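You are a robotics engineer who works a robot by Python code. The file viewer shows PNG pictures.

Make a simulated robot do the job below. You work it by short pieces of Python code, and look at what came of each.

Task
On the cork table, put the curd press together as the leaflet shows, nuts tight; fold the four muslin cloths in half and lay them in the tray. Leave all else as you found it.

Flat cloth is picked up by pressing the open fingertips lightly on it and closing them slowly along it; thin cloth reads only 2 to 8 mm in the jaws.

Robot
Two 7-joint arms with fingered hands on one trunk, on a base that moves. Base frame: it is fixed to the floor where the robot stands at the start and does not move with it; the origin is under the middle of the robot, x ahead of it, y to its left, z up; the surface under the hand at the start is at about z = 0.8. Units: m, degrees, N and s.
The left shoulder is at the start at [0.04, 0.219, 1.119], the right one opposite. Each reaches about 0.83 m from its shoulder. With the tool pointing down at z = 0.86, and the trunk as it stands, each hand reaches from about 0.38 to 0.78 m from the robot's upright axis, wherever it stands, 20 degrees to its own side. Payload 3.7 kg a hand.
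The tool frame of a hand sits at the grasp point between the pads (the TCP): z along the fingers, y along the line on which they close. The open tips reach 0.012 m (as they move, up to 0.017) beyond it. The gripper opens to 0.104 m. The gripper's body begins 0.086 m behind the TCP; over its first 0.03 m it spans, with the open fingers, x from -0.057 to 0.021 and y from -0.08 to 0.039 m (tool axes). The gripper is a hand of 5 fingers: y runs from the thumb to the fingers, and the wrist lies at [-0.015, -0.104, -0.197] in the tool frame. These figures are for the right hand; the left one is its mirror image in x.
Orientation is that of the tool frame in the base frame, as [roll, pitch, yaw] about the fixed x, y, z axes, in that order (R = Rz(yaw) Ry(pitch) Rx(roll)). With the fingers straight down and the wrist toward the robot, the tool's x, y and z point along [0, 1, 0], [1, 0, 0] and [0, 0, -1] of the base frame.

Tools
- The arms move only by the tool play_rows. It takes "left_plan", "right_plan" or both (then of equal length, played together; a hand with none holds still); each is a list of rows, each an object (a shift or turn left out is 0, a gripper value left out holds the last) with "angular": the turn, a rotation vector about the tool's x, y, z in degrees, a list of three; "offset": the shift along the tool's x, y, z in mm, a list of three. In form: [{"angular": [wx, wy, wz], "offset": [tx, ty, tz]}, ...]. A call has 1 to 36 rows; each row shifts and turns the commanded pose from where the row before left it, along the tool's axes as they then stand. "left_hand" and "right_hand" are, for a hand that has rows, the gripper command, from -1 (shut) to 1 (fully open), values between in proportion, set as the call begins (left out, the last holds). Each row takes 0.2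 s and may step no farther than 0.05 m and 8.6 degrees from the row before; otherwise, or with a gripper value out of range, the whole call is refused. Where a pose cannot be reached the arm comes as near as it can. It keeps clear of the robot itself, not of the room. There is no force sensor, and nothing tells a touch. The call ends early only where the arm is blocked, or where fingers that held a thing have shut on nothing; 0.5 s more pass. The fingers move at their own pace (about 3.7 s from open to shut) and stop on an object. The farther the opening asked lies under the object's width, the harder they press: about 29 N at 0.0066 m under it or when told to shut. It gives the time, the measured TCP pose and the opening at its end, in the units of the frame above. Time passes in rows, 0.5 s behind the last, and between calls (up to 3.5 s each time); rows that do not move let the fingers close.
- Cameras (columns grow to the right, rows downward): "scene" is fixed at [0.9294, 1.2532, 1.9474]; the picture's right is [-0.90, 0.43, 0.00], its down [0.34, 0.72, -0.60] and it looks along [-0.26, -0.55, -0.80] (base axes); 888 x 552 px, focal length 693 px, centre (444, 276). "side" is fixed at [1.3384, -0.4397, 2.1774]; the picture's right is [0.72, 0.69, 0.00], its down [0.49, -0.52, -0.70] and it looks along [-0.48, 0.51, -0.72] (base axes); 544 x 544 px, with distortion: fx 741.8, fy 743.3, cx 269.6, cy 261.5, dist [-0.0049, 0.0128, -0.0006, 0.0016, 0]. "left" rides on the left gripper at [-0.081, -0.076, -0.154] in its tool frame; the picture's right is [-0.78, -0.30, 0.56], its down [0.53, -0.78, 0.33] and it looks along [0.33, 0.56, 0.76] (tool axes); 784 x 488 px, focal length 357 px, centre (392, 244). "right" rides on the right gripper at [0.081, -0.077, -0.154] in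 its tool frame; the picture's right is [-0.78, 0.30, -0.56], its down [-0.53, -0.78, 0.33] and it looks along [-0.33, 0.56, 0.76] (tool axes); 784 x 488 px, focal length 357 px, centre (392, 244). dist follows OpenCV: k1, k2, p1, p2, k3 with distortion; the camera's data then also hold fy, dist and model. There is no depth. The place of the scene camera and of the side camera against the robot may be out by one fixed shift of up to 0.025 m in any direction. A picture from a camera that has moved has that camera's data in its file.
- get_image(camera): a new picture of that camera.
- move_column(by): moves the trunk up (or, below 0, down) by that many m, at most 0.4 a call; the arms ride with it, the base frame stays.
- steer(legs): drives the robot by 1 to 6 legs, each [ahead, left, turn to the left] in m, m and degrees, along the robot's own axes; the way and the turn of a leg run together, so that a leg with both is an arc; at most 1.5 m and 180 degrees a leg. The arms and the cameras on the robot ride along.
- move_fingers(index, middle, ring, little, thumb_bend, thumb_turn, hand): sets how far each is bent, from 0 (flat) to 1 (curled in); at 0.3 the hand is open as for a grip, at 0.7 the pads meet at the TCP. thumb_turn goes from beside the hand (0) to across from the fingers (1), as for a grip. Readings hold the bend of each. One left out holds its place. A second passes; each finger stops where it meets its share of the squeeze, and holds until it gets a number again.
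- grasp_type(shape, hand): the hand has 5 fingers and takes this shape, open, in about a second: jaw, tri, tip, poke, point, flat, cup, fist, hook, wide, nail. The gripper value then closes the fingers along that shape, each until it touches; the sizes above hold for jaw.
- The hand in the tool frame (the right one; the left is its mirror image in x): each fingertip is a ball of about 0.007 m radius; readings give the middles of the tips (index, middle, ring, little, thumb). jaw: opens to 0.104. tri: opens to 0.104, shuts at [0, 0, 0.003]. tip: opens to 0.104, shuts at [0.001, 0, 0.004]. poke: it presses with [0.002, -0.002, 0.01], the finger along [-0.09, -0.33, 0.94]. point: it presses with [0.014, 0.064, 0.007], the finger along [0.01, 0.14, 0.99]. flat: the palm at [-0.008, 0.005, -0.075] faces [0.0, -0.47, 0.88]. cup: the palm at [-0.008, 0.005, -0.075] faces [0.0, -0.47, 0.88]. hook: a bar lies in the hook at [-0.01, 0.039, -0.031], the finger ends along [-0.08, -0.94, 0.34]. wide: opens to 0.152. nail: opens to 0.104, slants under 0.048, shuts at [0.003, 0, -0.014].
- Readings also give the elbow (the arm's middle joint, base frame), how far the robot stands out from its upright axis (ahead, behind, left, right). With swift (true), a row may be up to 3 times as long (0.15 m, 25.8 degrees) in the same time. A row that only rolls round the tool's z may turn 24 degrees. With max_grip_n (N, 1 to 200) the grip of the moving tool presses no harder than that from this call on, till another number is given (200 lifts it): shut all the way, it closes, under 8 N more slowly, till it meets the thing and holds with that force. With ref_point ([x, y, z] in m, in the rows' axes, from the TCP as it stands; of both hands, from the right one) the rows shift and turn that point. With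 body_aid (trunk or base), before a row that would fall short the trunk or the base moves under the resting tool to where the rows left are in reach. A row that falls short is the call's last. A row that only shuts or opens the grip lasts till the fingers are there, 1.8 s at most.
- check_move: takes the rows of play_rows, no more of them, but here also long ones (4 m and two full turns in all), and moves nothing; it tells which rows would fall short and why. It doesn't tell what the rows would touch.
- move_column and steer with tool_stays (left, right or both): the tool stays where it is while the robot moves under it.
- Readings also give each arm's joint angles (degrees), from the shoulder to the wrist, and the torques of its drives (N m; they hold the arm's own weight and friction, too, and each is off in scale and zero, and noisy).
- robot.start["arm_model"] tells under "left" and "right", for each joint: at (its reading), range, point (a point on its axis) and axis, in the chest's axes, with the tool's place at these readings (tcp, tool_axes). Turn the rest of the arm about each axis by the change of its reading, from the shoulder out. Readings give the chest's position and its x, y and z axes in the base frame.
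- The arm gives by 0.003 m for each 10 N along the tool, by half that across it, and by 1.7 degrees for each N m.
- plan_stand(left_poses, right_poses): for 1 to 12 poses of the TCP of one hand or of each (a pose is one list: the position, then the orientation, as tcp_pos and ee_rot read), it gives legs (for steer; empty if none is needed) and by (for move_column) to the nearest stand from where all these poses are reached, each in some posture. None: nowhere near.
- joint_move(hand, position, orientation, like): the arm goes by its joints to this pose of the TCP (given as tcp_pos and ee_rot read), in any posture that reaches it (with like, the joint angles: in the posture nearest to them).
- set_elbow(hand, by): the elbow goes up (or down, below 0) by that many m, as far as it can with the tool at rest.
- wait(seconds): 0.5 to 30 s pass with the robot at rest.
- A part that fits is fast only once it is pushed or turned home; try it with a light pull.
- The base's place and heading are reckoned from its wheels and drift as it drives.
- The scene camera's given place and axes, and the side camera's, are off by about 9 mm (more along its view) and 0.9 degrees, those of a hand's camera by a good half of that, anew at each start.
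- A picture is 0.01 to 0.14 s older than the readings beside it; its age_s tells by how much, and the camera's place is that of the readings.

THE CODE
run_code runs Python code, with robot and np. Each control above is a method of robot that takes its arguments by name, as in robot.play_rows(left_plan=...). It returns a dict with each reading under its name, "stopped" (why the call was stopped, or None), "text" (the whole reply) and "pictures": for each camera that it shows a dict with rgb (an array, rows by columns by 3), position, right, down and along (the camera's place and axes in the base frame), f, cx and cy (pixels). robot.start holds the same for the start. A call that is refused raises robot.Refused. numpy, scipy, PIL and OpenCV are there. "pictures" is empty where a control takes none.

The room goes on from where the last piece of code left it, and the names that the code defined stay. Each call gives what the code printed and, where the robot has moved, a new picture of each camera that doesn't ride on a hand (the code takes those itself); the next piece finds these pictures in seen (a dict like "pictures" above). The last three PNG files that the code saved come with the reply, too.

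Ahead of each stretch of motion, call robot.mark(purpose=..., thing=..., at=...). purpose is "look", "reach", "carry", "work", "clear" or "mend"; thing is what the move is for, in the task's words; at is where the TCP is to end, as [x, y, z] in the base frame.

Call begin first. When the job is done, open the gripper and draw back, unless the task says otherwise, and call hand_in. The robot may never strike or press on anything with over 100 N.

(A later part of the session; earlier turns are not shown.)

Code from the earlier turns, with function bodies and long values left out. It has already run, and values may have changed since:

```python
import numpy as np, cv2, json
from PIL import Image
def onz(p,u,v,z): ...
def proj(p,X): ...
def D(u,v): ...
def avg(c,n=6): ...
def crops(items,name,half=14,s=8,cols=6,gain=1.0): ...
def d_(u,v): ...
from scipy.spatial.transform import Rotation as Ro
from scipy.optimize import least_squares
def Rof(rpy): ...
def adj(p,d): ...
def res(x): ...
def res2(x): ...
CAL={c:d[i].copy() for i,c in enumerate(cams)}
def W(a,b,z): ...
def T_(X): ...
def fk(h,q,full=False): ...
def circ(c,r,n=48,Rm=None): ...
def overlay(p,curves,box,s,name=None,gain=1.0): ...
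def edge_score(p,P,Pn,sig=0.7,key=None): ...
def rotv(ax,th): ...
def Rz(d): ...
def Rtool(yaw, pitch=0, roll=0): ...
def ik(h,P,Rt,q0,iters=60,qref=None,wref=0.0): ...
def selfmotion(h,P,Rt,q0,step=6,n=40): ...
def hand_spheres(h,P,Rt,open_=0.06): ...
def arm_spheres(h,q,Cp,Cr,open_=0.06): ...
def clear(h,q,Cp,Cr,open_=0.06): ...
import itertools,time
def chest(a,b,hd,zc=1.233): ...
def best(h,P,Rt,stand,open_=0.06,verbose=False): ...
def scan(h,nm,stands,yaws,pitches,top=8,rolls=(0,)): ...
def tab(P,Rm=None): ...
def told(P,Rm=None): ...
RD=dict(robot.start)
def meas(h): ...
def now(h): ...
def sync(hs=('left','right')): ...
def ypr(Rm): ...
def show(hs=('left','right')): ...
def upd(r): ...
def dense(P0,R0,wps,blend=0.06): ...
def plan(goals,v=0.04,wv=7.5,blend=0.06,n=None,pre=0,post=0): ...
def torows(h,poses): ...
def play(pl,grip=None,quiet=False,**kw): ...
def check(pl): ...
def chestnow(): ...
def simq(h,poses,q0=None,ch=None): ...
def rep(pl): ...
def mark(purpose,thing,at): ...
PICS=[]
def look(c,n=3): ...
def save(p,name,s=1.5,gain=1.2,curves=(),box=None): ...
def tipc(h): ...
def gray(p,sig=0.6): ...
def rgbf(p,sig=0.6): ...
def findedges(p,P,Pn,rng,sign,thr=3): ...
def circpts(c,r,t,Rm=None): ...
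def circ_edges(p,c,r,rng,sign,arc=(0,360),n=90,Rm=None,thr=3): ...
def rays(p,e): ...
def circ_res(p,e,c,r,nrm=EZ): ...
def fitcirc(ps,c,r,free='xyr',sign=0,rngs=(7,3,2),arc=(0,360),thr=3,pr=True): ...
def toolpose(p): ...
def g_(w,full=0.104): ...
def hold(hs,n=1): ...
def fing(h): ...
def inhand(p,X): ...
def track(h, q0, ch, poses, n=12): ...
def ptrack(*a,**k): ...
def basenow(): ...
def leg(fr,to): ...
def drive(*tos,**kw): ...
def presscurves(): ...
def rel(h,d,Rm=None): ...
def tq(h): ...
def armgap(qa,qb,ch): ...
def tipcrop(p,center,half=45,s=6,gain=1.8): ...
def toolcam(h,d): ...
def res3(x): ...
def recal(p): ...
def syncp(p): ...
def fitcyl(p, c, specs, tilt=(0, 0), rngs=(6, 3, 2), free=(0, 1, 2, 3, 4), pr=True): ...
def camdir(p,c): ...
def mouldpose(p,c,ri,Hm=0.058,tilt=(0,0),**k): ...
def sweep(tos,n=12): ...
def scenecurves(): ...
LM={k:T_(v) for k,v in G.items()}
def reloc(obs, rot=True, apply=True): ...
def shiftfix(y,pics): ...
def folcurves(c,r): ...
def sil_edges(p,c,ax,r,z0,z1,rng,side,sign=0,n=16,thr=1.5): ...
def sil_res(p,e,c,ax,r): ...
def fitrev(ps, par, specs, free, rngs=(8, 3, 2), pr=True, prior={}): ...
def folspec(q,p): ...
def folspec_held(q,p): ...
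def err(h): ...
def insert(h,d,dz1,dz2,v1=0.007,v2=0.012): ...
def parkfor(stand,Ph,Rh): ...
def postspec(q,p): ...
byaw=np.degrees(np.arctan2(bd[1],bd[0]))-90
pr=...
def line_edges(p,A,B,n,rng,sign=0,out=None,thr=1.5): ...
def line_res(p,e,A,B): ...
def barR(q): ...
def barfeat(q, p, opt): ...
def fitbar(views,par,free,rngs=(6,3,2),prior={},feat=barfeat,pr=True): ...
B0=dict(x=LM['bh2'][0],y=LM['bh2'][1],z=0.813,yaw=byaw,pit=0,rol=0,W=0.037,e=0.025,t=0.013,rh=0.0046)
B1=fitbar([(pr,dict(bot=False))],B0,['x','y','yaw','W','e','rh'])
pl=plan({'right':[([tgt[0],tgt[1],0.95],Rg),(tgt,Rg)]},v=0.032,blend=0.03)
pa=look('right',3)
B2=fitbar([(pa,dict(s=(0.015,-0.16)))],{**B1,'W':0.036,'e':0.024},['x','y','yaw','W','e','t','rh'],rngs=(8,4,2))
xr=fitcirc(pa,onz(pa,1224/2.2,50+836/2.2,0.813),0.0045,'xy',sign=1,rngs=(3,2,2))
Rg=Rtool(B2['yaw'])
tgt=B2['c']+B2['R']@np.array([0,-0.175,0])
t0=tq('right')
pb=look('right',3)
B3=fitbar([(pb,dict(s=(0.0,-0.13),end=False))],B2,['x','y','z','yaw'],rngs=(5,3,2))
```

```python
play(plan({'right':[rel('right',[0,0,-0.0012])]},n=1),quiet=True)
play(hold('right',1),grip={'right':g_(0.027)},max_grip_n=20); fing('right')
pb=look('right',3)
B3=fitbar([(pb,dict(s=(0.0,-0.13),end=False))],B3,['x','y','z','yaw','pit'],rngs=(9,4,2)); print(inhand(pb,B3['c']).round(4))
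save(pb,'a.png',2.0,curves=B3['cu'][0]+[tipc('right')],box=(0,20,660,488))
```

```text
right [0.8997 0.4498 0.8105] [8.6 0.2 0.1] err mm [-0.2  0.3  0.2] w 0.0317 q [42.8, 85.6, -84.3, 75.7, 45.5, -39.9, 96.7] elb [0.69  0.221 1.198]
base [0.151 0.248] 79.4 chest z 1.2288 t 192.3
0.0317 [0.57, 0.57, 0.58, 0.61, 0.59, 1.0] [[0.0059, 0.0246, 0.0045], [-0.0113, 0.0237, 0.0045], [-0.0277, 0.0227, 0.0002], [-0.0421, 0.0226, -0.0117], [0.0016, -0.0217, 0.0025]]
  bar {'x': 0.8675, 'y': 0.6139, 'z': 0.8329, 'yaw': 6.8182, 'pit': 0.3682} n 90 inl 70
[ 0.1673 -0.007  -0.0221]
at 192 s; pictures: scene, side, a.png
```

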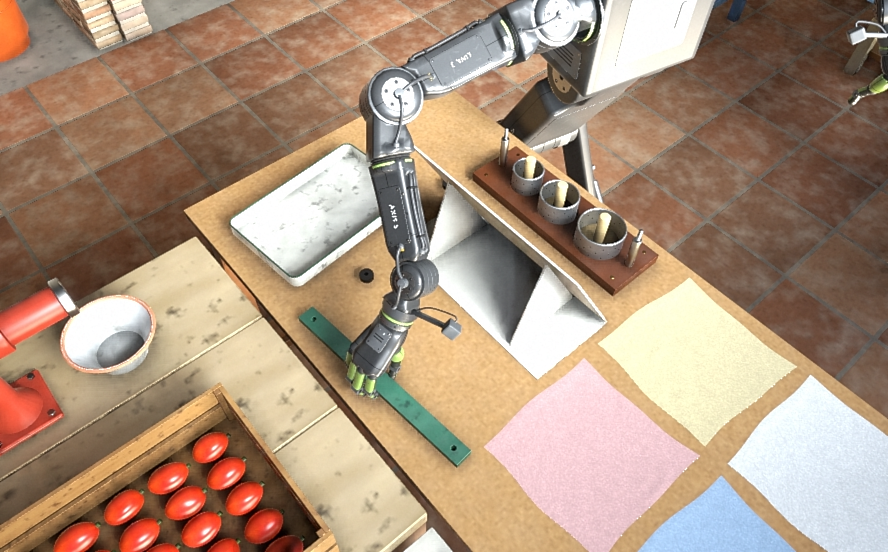

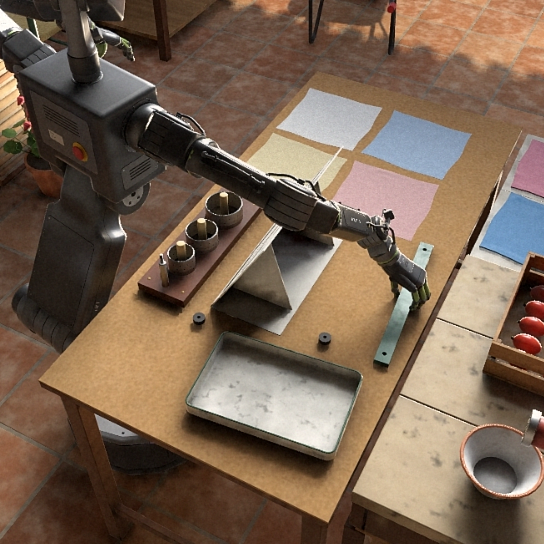

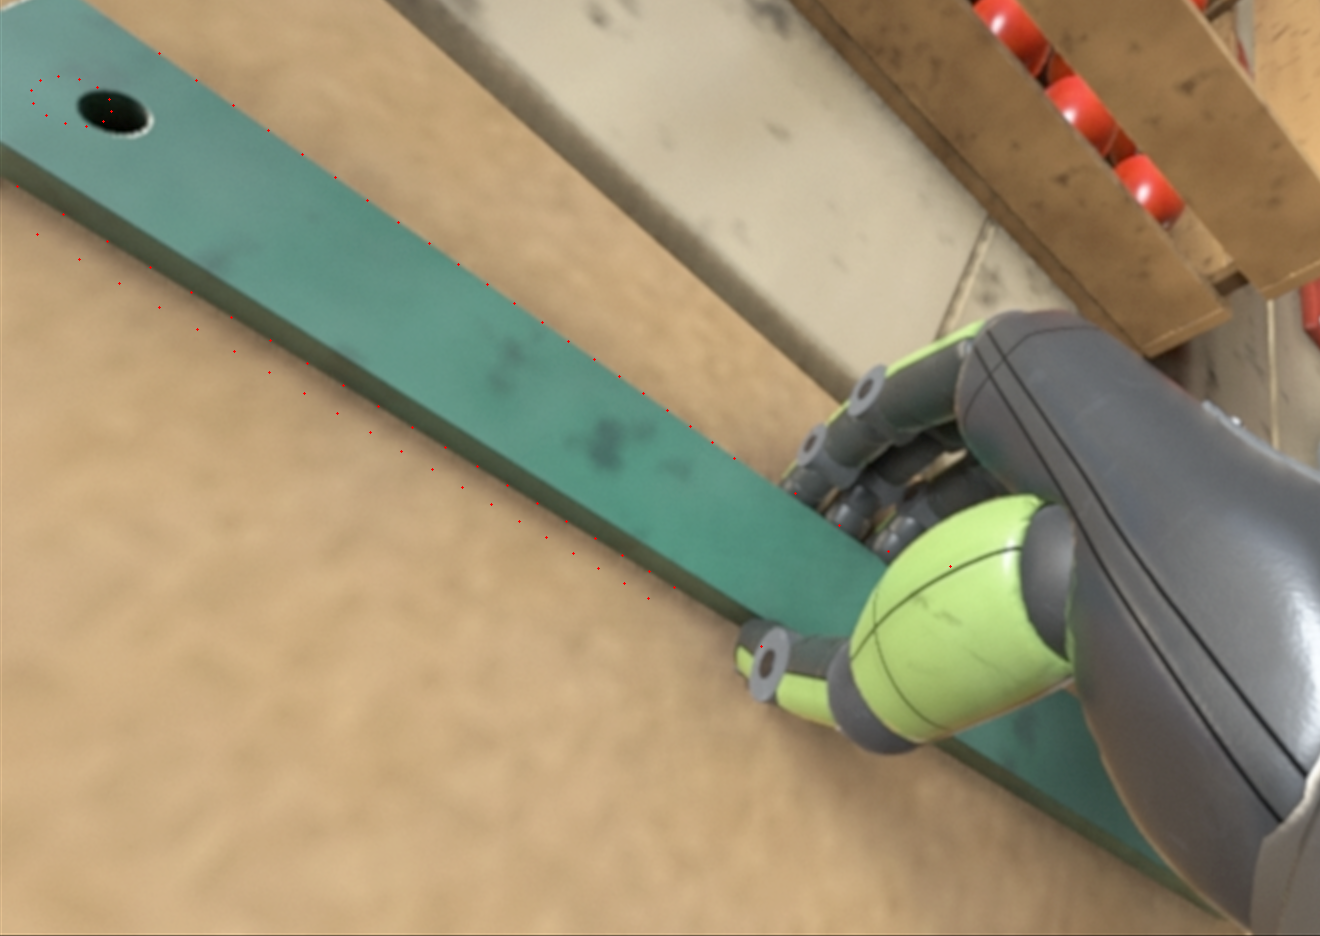

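```python
OPT=dict(s=(0.0,-0.13),end=False)
hc=onz(pb,114/2,20+113/2,0.8125)
B3=fitbar([(pb,OPT)],{**B2,'x':hc[0],'y':hc[1],'z':0.8125,'yaw':5.8},['yaw'],rngs=(5,3))
B3=fitbar([(pb,OPT)],B3,['x','y','z','yaw','pit'],rngs=(4,3,2)); 
def barhand(p,B): P,Rm=toolpose(p); return Rm.T@(B['c']-P),Rm.T@B['R']
def barpred(p,HB,B):
    P,Rm=toolpose(p); c=P+Rm@HB[0]; e=Ro.from_matrix(Rm@HB[1]).as_euler('ZXY',degrees=True); return {**B,'x':c[0],'y':c[1],'z':c[2],'yaw':e[0],'pit':e[1],'rol':e[2]}
HB=barhand(pb,B3); print(HB[0].round(4))
mark('carry','bar',[0.36,0.385,0.96])
play(plan({'right':[rel('right',[0,0,0.04])]},v=0.01)); fing('right')
pc=look('right',3); B4=fitbar([(pc,OPT)],barpred(pc,HB,B3),['x','y','z','yaw','pit','rol'],rngs=(5,3,2)); print(barhand(pc,B4)[0].round(4))
save(pc,'a.png',2.0,curves=B4['cu'][0]+[tipc('right')],box=(0,20,660,488))
```

```text
bar {'yaw': 6.5553} n 120 inl 114
  bar {'x': 0.8804, 'y': 0.6237, 'z': 0.8122, 'yaw': 6.6476, 'pit': 0.1881} n 120 inl 120
[ 0.175   0.0071 -0.0014]
right [0.9    0.4494 0.8502] [8.5 0.2 0.2] err mm [ 0.1 -0.1 -0.1] w 0.031 q [44.9, 90.3, -81.5, 80.9, 48.5, -44.0, 92.4] elb [0.689 0.205 1.219]
base [0.151 0.248] 79.4 chest z 1.2288 t 194.6
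0.031 [0.58, 0.58, 0.58, 0.61, 0.59, 1.0] [[0.0056, 0.0231, 0.0035], [-0.0116, 0.0231, 0.0042], [-0.0277, 0.0227, 0.0002], [-0.0421, 0.0226, -0.0117], [-0.0003, -0.0226, 0.0031]]
  bar {'x': 0.877, 'y': 0.6226, 'z': 0.8548, 'yaw': 7.5877, 'pit': 1.0293, 'rol': -0.0375} n 120 inl 120
[ 0.1748  0.0031 -0.004 ]
at 195 s; pictures: scene, side, a.png
```

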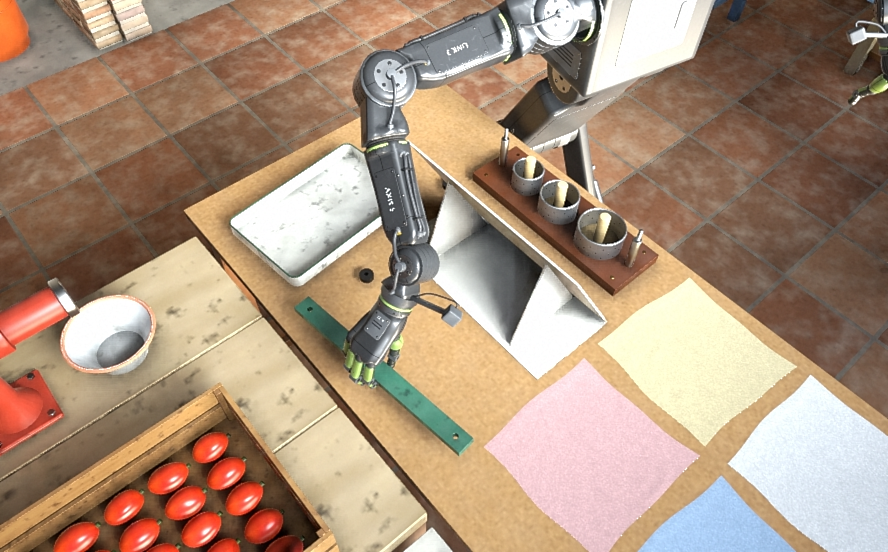

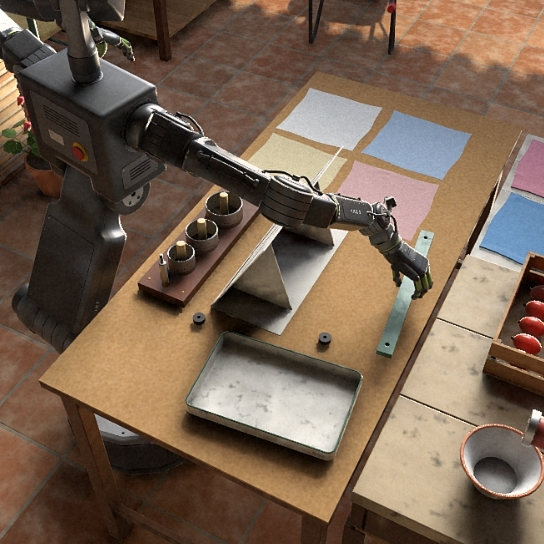

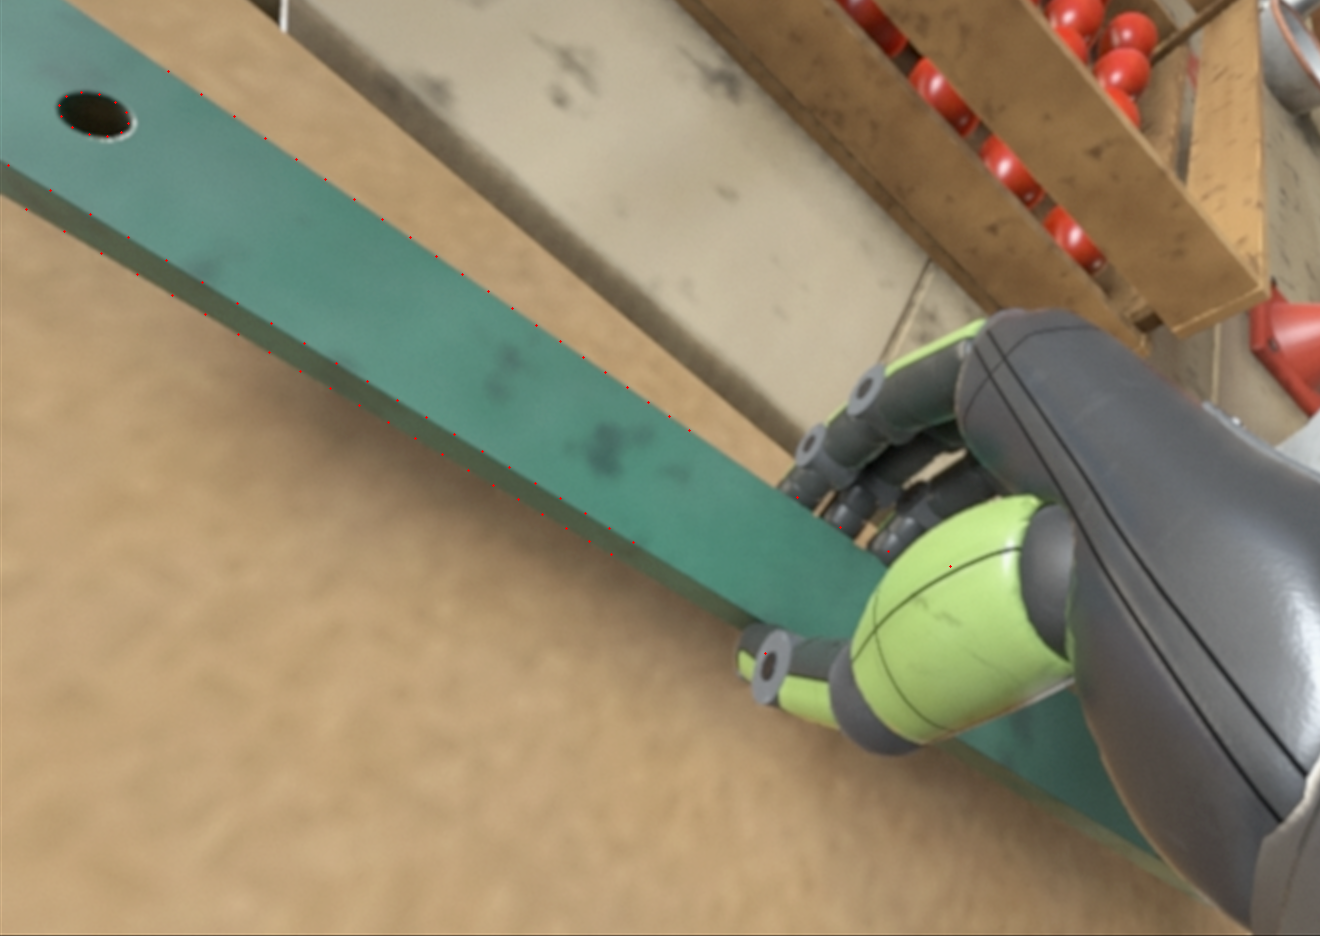

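```python
HB=barhand(pc,B4); syncp(pc)
pl=plan({'right':[([0.895,0.455,1.02],Rtool(12)),([0.86,0.47,1.125],Rtool(18)),([0.78,0.52,1.14],Rtool(32))]},v=0.03,wv=5,blend=0.03); rep(pl)
play(pl); fing('right')
pc=look('right',2); B4=fitbar([(pc,OPT)],barpred(pc,HB,B3),['x','y','z','yaw','pit','rol'],rngs=(5,3,2)); HB=barhand(pc,B4); print(HB[0].round(4))
STD=(-0.09,0.33,8); o=sweep([STD])
if o[:,2].min()>0.03 and abs(B4['pit'])<4:
    drive(STD); fing('right')
    pl_=look('left',3); save(pl_,'a.png',1.5,curves=presscurves())
```

```text
right 15 rows; max ik err 0.0002 min leaflet clr 0.089 q end [ 63.  98. -45. 107.  67. -86.  56.] elbow end [0.69 0.17 1.25] min margin 29
every row is in reach
right fingertips at the last pose, as now bent (base frame): [[0.615, 0.729, 1.136], [0.628, 0.718, 1.136], [0.64, 0.706, 1.14], [0.65, 0.696, 1.152], [0.588, 0.691, 1.137]]
right [0.7795 0.5197 1.1403] [32.3 -0.1  0.2] err mm [-0.5 -0.3  0.3] w 0.0313 q [64.3, 98.1, -46.7, 106.5, 67.9, -85.0, 55.1] elb [0.681 0.17  1.255]
base [0.151 0.248] 79.4 chest z 1.2289 t 198.0
0.0313 [0.58, 0.58, 0.58, 0.61, 0.58, 1.0] [[0.0056, 0.0231, 0.0035], [-0.0106, 0.023, 0.0033], [-0.0277, 0.0227, 0.0002], [-0.0421, 0.0226, -0.0117], [-0.0003, -0.0226, 0.0031]]
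  bar {'x': 0.6897, 'y': 0.6692, 'z': 1.1417, 'yaw': 31.4626, 'pit': 0.3815, 'rol': 0.3899} n 120 inl 116
[ 0.1742  0.0038 -0.0009]
sweep: leaflet clr 0.078 leg clr 0.113 max a 0.151
legs [[-0.1255, 0.2414, -71.44]]
left [0.2373 0.7654 1.0189] [ 3.5  0.2 -0.1] err mm [0. 0. 0.] w 0.1235 q [9.0, 113.7, -27.9, 126.9, 72.7, -29.8, 41.5] elb [-0.123  0.838  1.35 ]
right [ 0.3742 -0.182   1.14  ] [-38.8  -0.2  -0.1] err mm [0. 0. 0.] w 0.031 q [64.2, 97.8, -46.5, 106.2, 67.8, -85.5, 54.8] elb [ 0.013 -0.202  1.254]
base [-0.087  0.324] 8.4 chest z 1.2288 t 202.1
0.031 [0.58, 0.57, 0.58, 0.61, 0.58, 1.0] [[0.0056, 0.0231, 0.0035], [-0.0091, 0.0237, 0.0045], [-0.0278, 0.0224, -0.0006], [-0.0421, 0.0226, -0.0117], [-0.0003, -0.0226, 0.0031]]
at 202 s; pictures: scene, side, a.png
```

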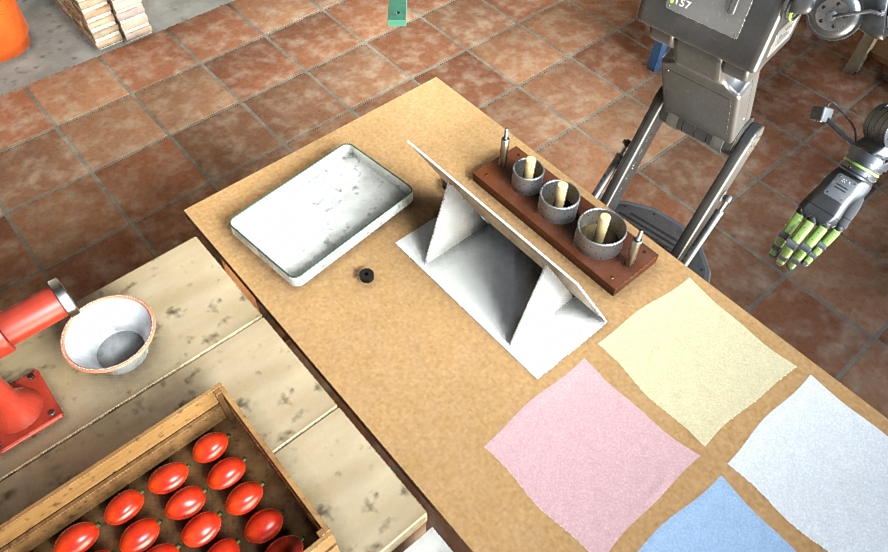

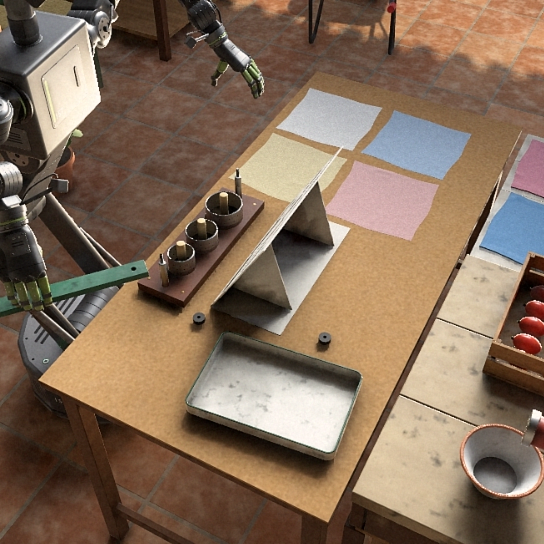

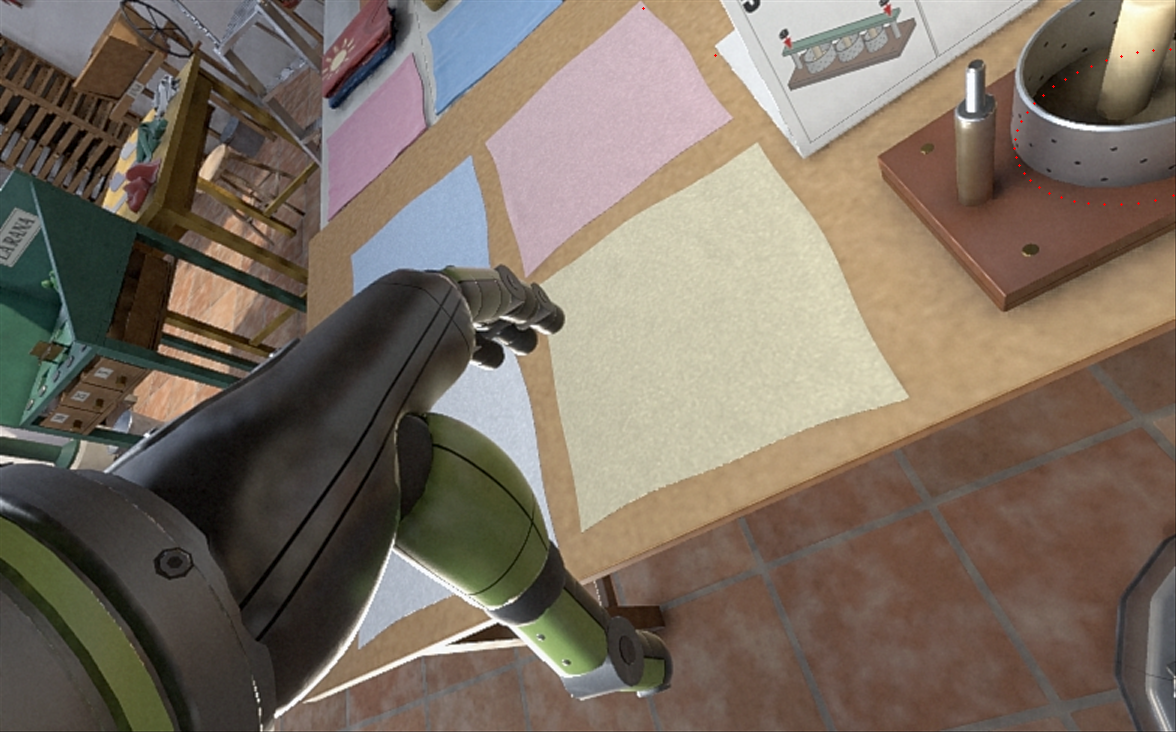

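```python
Rg=Rtool(1.0); hov=np.array([0.361,0.386,0.99])
plr=plan({'right':[([0.41,0.1,1.08],Rtool(-12)),([0.37,0.36,1.02],Rg),(hov,Rg)]},v=0.034,wv=5,blend=0.05); rep(plr)
qr=simq('right',plr['right']+plan({'right':[([0.361,0.386,0.94],Rg)]},n=1)['right'])[-1][0]; ch=chestnow(); cr,rr=arm_spheres('right',qr,*ch,0.023)
tc=toolcam('left',CAL['left'])
def camat(P,Rm,tc): return {**tc,'position':P+Rm@tc['position'],'right':Rm@tc['right'],'down':Rm@tc['down'],'along':Rm@tc['along']}
def occl(o,X,c,r):
    d=X-o;L=np.linalg.norm(d);d=d/L; s=np.clip((c-o)@d,0,L); return (np.linalg.norm(o+s[:,None]*d-c,axis=1)-r).min()
PR_=np.array([0.36,0.193,0.93]);PL_=np.array([0.36,0.557,0.93]); out=[]
for a,b,z,yw,pt in itertools.product([0.16,0.22,0.28],[0.55,0.62,0.7],[0.92,0.98,1.04],[-40,-55,-70,-85],[0,15,30]):
    P=np.array([a,b,z]);Rm=Rtool(yw,pt);c=camat(P,Rm,tc); uv=proj(c,[PR_,PL_])
    if not(430<uv[0,0]<760 and 20<uv[0,1]<460): continue
    oc=occl(c['position'],PR_,cr,rr)
    if oc<0.012: continue
    o=track('left',RD['left_joint angles'],ch,[(P,Rm)],n=5)[0]
    if o[1]>0.002 or o[2]<5: continue
    gap=armgap(qr,o[0],ch); cl,rl=arm_spheres('left',o[0],*ch,0.07)
    bad=((cl[:,0]+rl>0.235)&(cl[:,2]-rl<0.85))|((cl[:,0]+rl>0.31)&(cl[:,2]-rl<1.02)&(cl[:,1]-rl<0.61))
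    if gap>0.05 and not bad.any(): out.append((round(np.linalg.norm(PR_-c['position']),3),(a,b,z,yw,pt),c['position'].round(2).tolist(),uv.round().tolist(),round(oc,3),round(gap,2),o[2],o[5].tolist()))
out.sort(key=lambda o:o[0])
for o in out[:14]: print(o)
```

```text
right 20 rows; max ik err 0.0002 min leaflet clr 0.138 q end [  66.   15.  -74.  111.   33. -108.   85.] elbow end [0.28 0.09 1.11] min margin 5
every row is in reach
right fingertips at the last pose, as now bent (base frame): [[0.255, 0.481, 0.986], [0.261, 0.466, 0.986], [0.265, 0.449, 0.99], [0.268, 0.434, 1.002], [0.213, 0.462, 0.987]]
(np.float64(0.506), (0.22, 0.55, 0.92, -40, 30), [0.05, 0.58, 1.02], [[514.0, 41.0], [303.0, 275.0]], np.float64(0.079), np.float64(0.1), 8, [-0.09, 0.86, 1.19])
(np.float64(0.545), (0.22, 0.55, 0.98, -55, 30), [0.06, 0.63, 1.08], [[470.0, 126.0], [325.0, 349.0]], np.float64(0.06), np.float64(0.05), 11, [-0.04, 0.85, 1.3])
(np.float64(0.563), (0.28, 0.62, 1.04, -40, 30), [0.11, 0.65, 1.14], [[631.0, 75.0], [466.0, 309.0]], np.float64(0.031), np.float64(0.09), 15, [-0.05, 0.83, 1.37])
(np.float64(0.574), (0.22, 0.62, 0.98, -40, 30), [0.05, 0.65, 1.08], [[565.0, 52.0], [394.0, 260.0]], np.float64(0.062), np.float64(0.11), 12, [-0.12, 0.85, 1.28])
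(np.float64(0.579), (0.22, 0.62, 1.04, -40, 15), [0.07, 0.63, 1.17], [[545.0, 23.0], [405.0, 259.0]], np.float64(0.035), np.float64(0.08), 8, [-0.14, 0.85, 1.3])
(np.float64(0.579), (0.28, 0.62, 1.04, -55, 15), [0.14, 0.67, 1.17], [[502.0, 51.0], [423.0, 289.0]], np.float64(0.013), np.float64(0.08), 17, [-0.06, 0.84, 1.13])
(np.float64(0.58), (0.16, 0.55, 0.98, -55, 30), [0.0, 0.63, 1.08], [[439.0, 141.0], [297.0, 344.0]], np.float64(0.074), np.float64(0.08), 6, [-0.1, 0.85, 1.3])
(np.float64(0.583), (0.22, 0.62, 0.98, -55, 15), [0.08, 0.67, 1.11], [[444.0, 34.0], [342.0, 260.0]], np.float64(0.044), np.float64(0.1), 16, [-0.11, 0.86, 1.24])
(np.float64(0.59), (0.22, 0.62, 0.92, -55, 30), [0.06, 0.7, 1.02], [[464.0, 66.0], [323.0, 247.0]], np.float64(0.057), np.float64(0.14), 14, [-0.02, 0.85, 1.28])
(np.float64(0.593), (0.22, 0.62, 1.04, -40, 30), [0.05, 0.65, 1.14], [[584.0, 91.0], [429.0, 298.0]], np.float64(0.047), np.float64(0.09), 9, [-0.11, 0.83, 1.37])
(np.float64(0.593), (0.28, 0.62, 1.04, -55, 30), [0.12, 0.7, 1.14], [[542.0, 116.0], [443.0, 326.0]], np.float64(0.028), np.float64(0.08), 17, [-0.09, 0.86, 1.21])
(np.float64(0.597), (0.16, 0.62, 0.92, -40, 30), [-0.01, 0.65, 1.02], [[506.0, 32.0], [333.0, 219.0]], np.float64(0.081), np.float64(0.16), 10, [-0.17, 0.85, 1.24])
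(np.float64(0.602), (0.22, 0.62, 0.98, -55, 30), [0.06, 0.7, 1.08], [[486.0, 101.0], [365.0, 288.0]], np.float64(0.051), np.float64(0.11), 15, [-0.03, 0.83, 1.35])
(np.float64(0.605), (0.22, 0.62, 1.04, -55, 15), [0.08, 0.67, 1.17], [[465.0, 69.0], [380.0, 287.0]], np.float64(0.03), np.float64(0.08), 15, [-0.12, 0.86, 1.26])
at 202 s; pictures: scene, side
```

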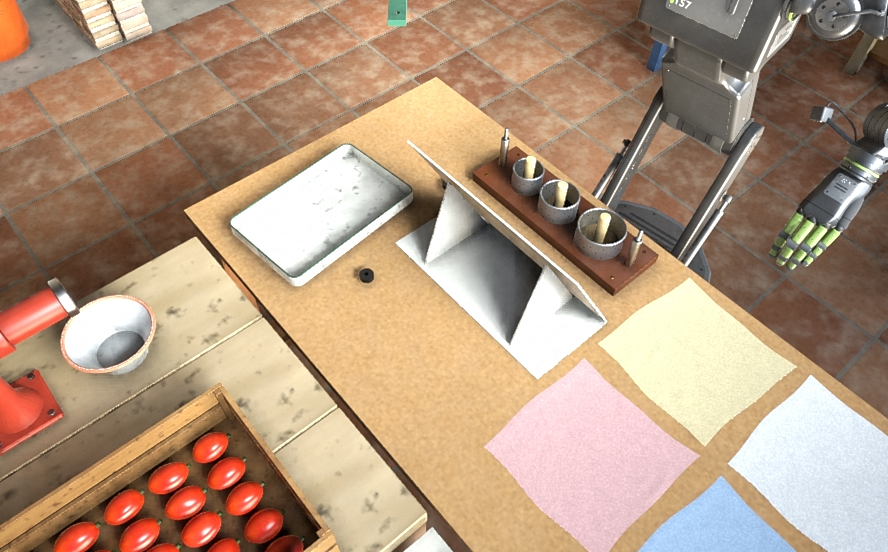

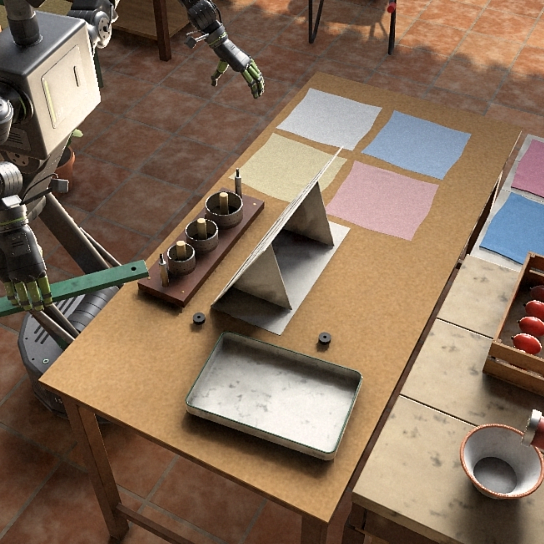

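```python
mark('carry','bar',hov)
play(plr); fing('right')
pc=look('right',4); syncp(pc); B4=fitbar([(pc,OPT)],barpred(pc,HB,B3),['x','y','z','yaw','pit','rol'],rngs=(6,3,2)); HB=barhand(pc,B4); print(HB[0].round(4))
save(pc,'a.png',1.7,curves=B4['cu'][0])
```

```text
right [0.3611 0.3854 0.9895] [ 0.7 -0.1 -0.2] err mm [ 0.1 -0.6 -0.5] w 0.031 q [73.6, 17.9, -81.3, 112.5, 39.2, -103.4, 92.4] elb [0.29  0.079 1.146]
base [-0.087  0.324] 8.4 chest z 1.2297 t 207.1
0.031 [0.58, 0.58, 0.58, 0.61, 0.59, 1.0] [[0.0056, 0.0231, 0.0035], [-0.0103, 0.0231, 0.0039], [-0.0278, 0.0224, -0.0006], [-0.0421, 0.0226, -0.0117], [-0.0003, -0.0226, 0.0031]]
  bar {'x': 0.362, 'y': 0.5603, 'z': 0.99, 'yaw': -0.1602, 'pit': -0.3317, 'rol': -0.189} n 119 inl 112
[ 0.1751  0.0032 -0.0013]
at 207 s; pictures: scene, side, a.png
```

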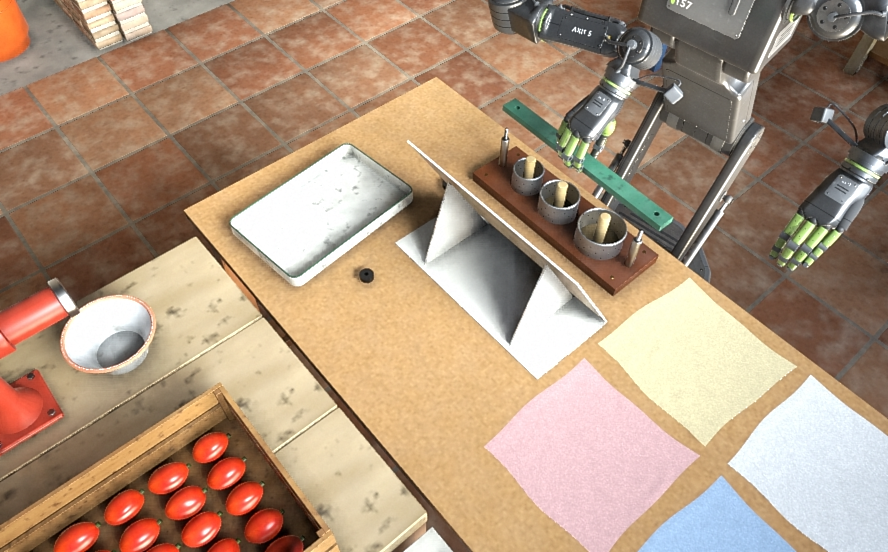

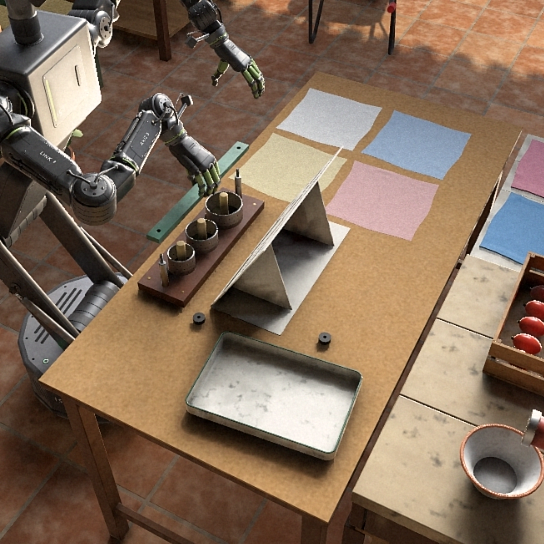

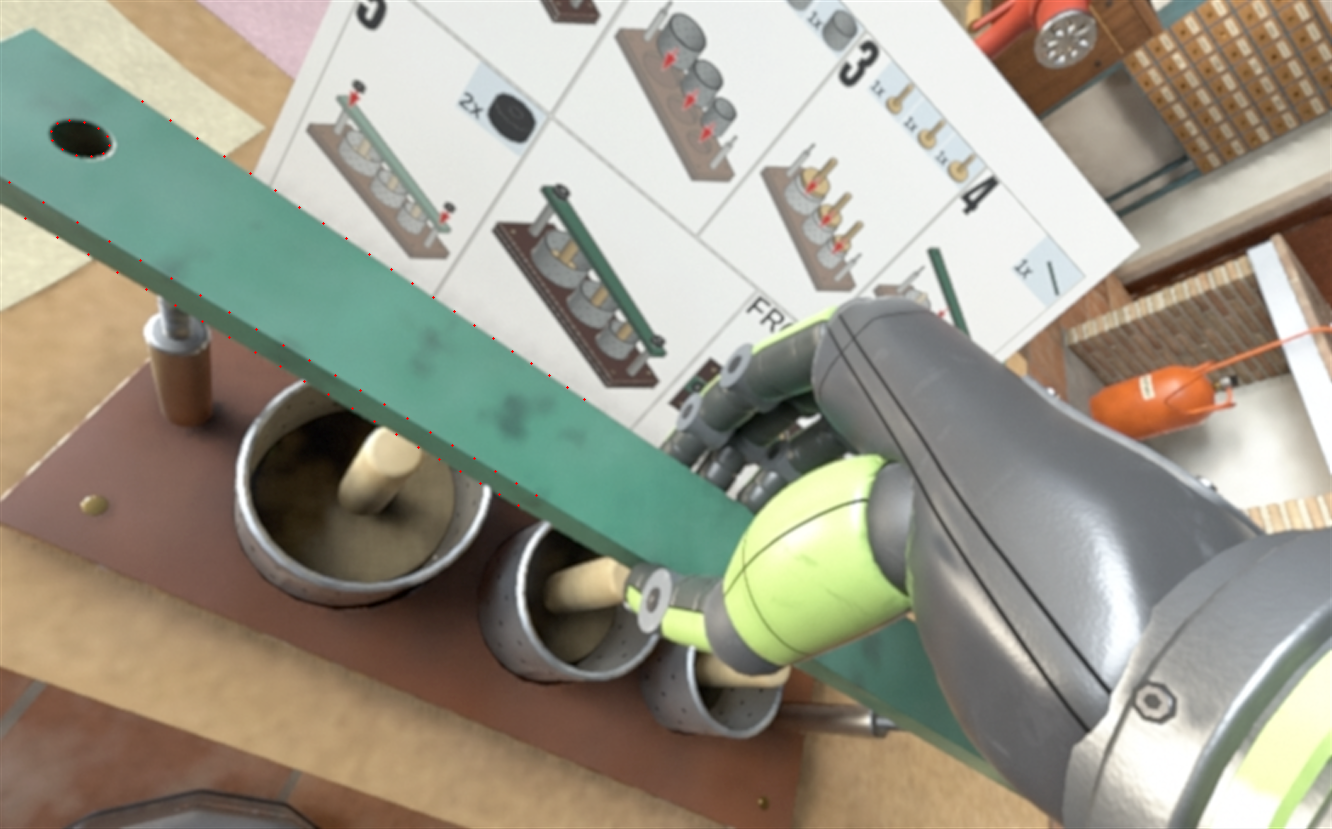

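```python
PD=dict(S=0.365,sa=0.049,sb=0.0,ea=0.068,eb=0.025,R0=0.008,rp=0.0035,hs=0.080,hp=0.108,rs=0.0042,hsc=0.001)
def pressfeat(q,cpos):
    # press frame: origin on the base top under the left post, posts along -y; cpos = camera in that frame
    S=q['S'];L={}
    for nm,y,sg in(('L',0,1),('R',-S,-1)):
        a=np.degrees(np.arctan2(cpos[1]-y,cpos[0]))
        L['sN'+nm]=('c',[-q['sa'],y+sg*q['sb'],q['hsc']],q['rs'],(0,360)); L['sF'+nm]=('c',[q['sa'],y+sg*q['sb'],q['hsc']],q['rs'],(0,360))
        L['b1'+nm]=('s',[0,y,0],0.02,q['hs']-0.008,q['R0'],1); L['b2'+nm]=('s',[0,y,0],0.02,q['hs']-0.008,q['R0'],-1)
        L['p1'+nm]=('s',[0,y,0],q['hs']+0.013,q['hp']-0.004,q['rp'],1); L['p2'+nm]=('s',[0,y,0],q['hs']+0.013,q['hp']-0.004,q['rp'],-1)
        L['sh1'+nm]=('c',[0,y,q['hs']-0.0005],q['R0']-0.0003,(a+85,a+140)); L['sh2'+nm]=('c',[0,y,q['hs']-0.0005],q['R0']-0.0003,(a+220,a+275))
        L['tip'+nm]=('c',[0,y,q['hp']],q['rp']-0.0007,(a+120,a+240))
        L['end'+nm]=('l',[-0.06,y+sg*q['eb'],0],[-0.012,y+sg*q['eb'],0])
    L['near']=('l',[-q['ea'],0.02,0],[-q['ea'],-S-0.02,0])
    return L
def pose6(v): return np.array(v[:3]),Ro.from_rotvec(np.radians(v[3:6])).as_matrix()
def feat_edges(p,ft,c,Rm,rng):
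    if ft[0]=='l': A,B=c+Rm@ft[1],c+Rm@ft[2]; return line_edges(p,A,B,int(np.clip(np.linalg.norm(A-B)/0.005,8,40)),rng)
    if ft[0]=='c': return circ_edges(p,c+Rm@ft[1],ft[2],rng,0,ft[3],n=max(6,int((ft[3][1]-ft[3][0])/18)),Rm=Rm,thr=1.5)
    return sil_edges(p,c+Rm@ft[1],Rm[:,2],ft[4],ft[2],ft[3],rng,ft[5],n=10)[0]
def feat_res(p,e,ft,c,Rm):
    if ft[0]=='l': return line_res(p,e,c+Rm@ft[1],c+Rm@ft[2])
    X=c+Rm@ft[1]
    if ft[0]=='c': return circ_res(p,e,X,ft[2],Rm[:,2])*p['f']/np.linalg.norm(X-p['position'])
    return sil_res(p,e,X,Rm[:,2],ft[4])*p['f']/np.linalg.norm(X+Rm[:,2]*ft[3]-p['position'])
def feat_curve(p,ft,c,Rm):
    if ft[0]=='l': return c+Rm@ft[1]+(Rm@(np.array(ft[2])-ft[1]))*np.linspace(0,1,25)[:,None]
    if ft[0]=='c': return circpts(c+Rm@ft[1],ft[2],np.radians(np.arange(ft[3][0],ft[3][1],25)),Rm)
    return sil_edges(p,c+Rm@ft[1],Rm[:,2],ft[4],ft[2],ft[3],2,ft[5],n=8)[1]
def sel(L,keys): return {k:v for k,v in L.items() if any(k==s or (s in('L','R') and k[-1]==s and k[0] in'bpt'or (s in('L','R') and k[-1]==s and k[:2]=='sh')) for s in keys)}
def fitpress(views,dims,free,rngs=(4,2,2),rotsig=0.4):
    # views: [pic, keys, pose6]
    dims=dict(dims)
    for rng in rngs:
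        E=[]
        for vi,(p,keys,v) in enumerate(views):
            c,Rm=pose6(v); L=sel(pressfeat(dims,Rm.T@(p['position']-c)),keys)
            for k,ft in L.items():
                e=feat_edges(p,ft,c,Rm,rng)
                if len(e): E.append((vi,k,e))
        n=len(free)
        def f(y):
            q={**dims,**dict(zip(free,y[:n]/1000))}; V=y[n:].reshape(-1,6)*[.001,.001,.001,1,1,1]; r=[]; PS=[pose6(v) for v in V]
            LL=[pressfeat(q,Rm.T@(vw[0]['position']-c)) for vw,(c,Rm) in zip(views,PS)]
            for vi,k,e in E: r.append(feat_res(views[vi][0],e,LL[vi][k],*PS[vi]))
            r.append((V[:,3:5]/rotsig*0.5).ravel()); r.append((V[:,2]-0.825)/0.003*0.5); r.append(V[:,5]/1.0*0.5)
            return np.concatenate(r)
        y0=np.r_[[dims[k]*1000 for k in free],np.concatenate([np.array(v[2])*[1000,1000,1000,1,1,1] for v in views])]
        s_=least_squares(f,y0,loss='cauchy',f_scale=0.5,max_nfev=30); dims.update(zip(free,s_.x[:n]/1000))
        for v,y in zip(views,s_.x[n:].reshape(-1,6)): v[2]=y*[.001,.001,.001,1,1,1]
    rr=f(s_.x); print('press',{k:round(float(dims[k]),4) for k in free},'n',len(rr),'inl',(abs(rr)<0.7).sum())
    for v in views: print('   ',v[0]['id'],np.round(v[2][:3],4),np.round(v[2][3:],2))
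    return dims
def presscu(view,dims):
    p,keys,v=view;c,Rm=pose6(v); return [feat_curve(p,ft,c,Rm) for ft in sel(pressfeat(dims,Rm.T@(p['position']-c)),keys).values()]
def initpose(p,obs):
    L=pressfeat(PD,[0,0,1]); 
    def f(y):
        c,Rm=pose6([y[0]/1000,y[1]/1000,y[2]/1000,0,0,y[3]]); return np.r_[np.concatenate([proj(p,c+Rm@L[k][1])[0]-uv for k,uv in obs.items()]),(y[2]-825)/2,y[3]]
    y=least_squares(f,[360,557,825,0]).x; return np.array([y[0]/1000,y[1]/1000,y[2]/1000,0,0,y[3]])
V=[[PICS[14],['R','sNR','sFR','sFL','near','endR'],initpose(PICS[14],{'sNR':(293/1.5,696/1.5),'sFR':(447/1.5,546/1.5),'sFL':(19/1.5,22/1.5)})],
   [PICS[40],['L','sNL','sFL','sFR','near'],initpose(PICS[40],{'sNL':(72/1.6,291/1.6),'sFL':(301/1.6,185/1.6),'sFR':(786/1.6,672/1.6)})],
   [PICS[55],['R','sNR','near','b1L','b2L'],initpose(PICS[55],{'sNR':(522/1.6,724/1.6),'sNL':(2/1.6,128/1.6),'sFL':(222/1.6,86/1.6)})],
   [PICS[51],['L','sNL','sFL','near'],initpose(PICS[51],{'sNL':(100+208/2,60+411/2),'sFL':(100+457/2,60+279/2)})],
   [pc,['b1L','b2L','sh1L','sh2L','b1R','b2R','sh2R','sNL','sNR','near'],initpose(pc,{'sNL':(94/1.7,505/1.7),'sNR':(762/1.7,802/1.7)})]]
PD2=fitpress(V,PD,['sa','sb','ea','R0','rp','hs','hp','rs','hsc'])
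Image.fromarray(np.vstack([np.hstack([save(V[i][0],None,1.0,curves=presscu(V[i],PD2)) for i in ii]) for ii in((0,1),(2,3))])).save('a.png')
save(pc,'b.png',2.4,curves=presscu(V[4],PD2),box=(0,130,600,488))
```

```text
press {'sa': 0.0493, 'sb': 0.0004, 'ea': 0.0671, 'R0': 0.0083, 'rp': 0.0038, 'hs': 0.0785, 'hp': 0.1061, 'rs': 0.0035, 'hsc': -0.0004} n 647 inl 505
    14 [0.3563 0.5571 0.8285] [ 0.17 -0.12  0.1 ]
    40 [0.3587 0.5494 0.8265] [ 0.61 -0.44 -0.02]
    55 [0.3631 0.5536 0.8247] [-0.07 -0.05  0.67]
    51 [0.3599 0.5571 0.8257] [-0.31 -0.77  0.05]
    64 [0.3651 0.5465 0.8203] [-0.04  1.06  0.59]
at 207 s; pictures: a.png, b.png
```

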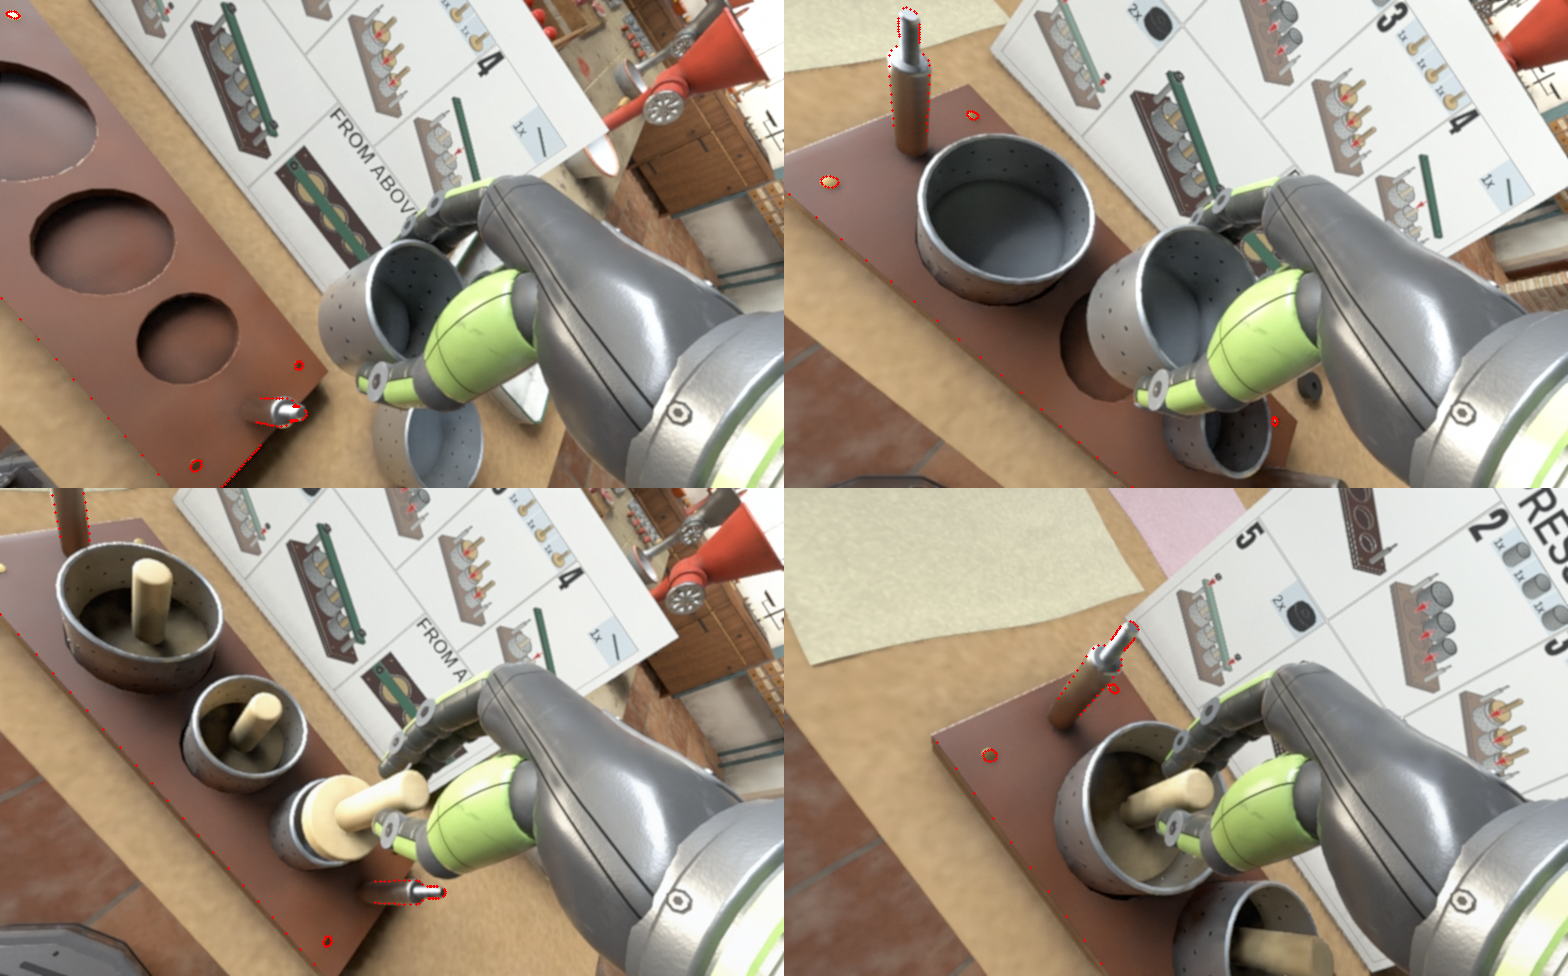

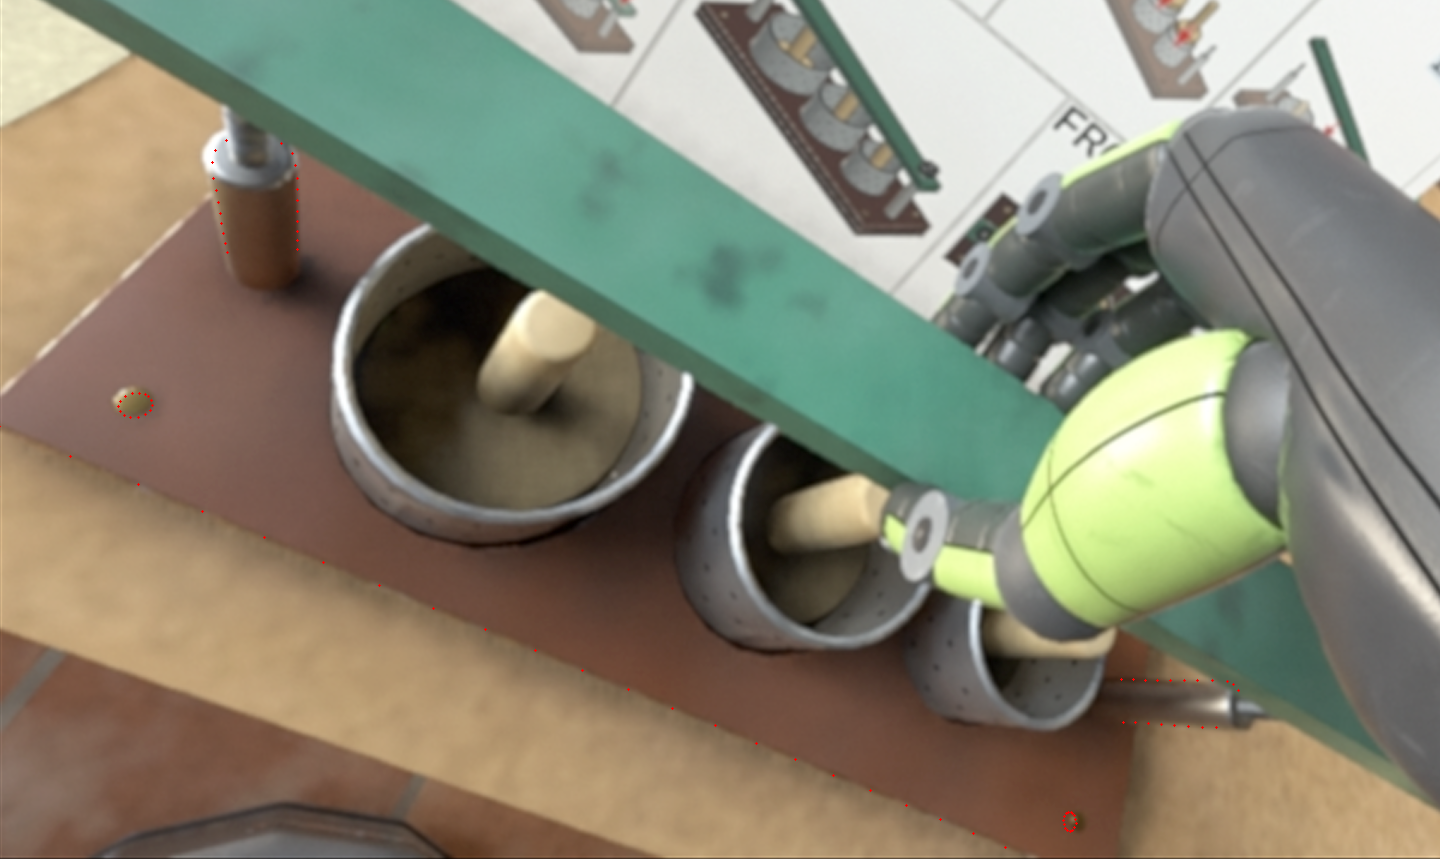

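```python
ps_=look('scene',8);pd_=look('side',8)
a=[tipcrop(pc,c_,22,11,1.3) for c_ in((104,194),(516,425),(55,297),(448,472))]
Image.fromarray(np.vstack([np.hstack(a[:2]),np.hstack(a[2:])])).save('a.png')
a=[tipcrop(ps_,(512,120),24,10,1.0),tipcrop(ps_,(648,225),24,10,1.0),tipcrop(pd_,(160,245),24,10,1.4),tipcrop(pd_,(240,162),24,10,1.4)]
Image.fromarray(np.vstack([np.hstack(a[:2]),np.hstack(a[2:])])).save('b.png')
```

```text
at 207 s; pictures: a.png, b.png
```

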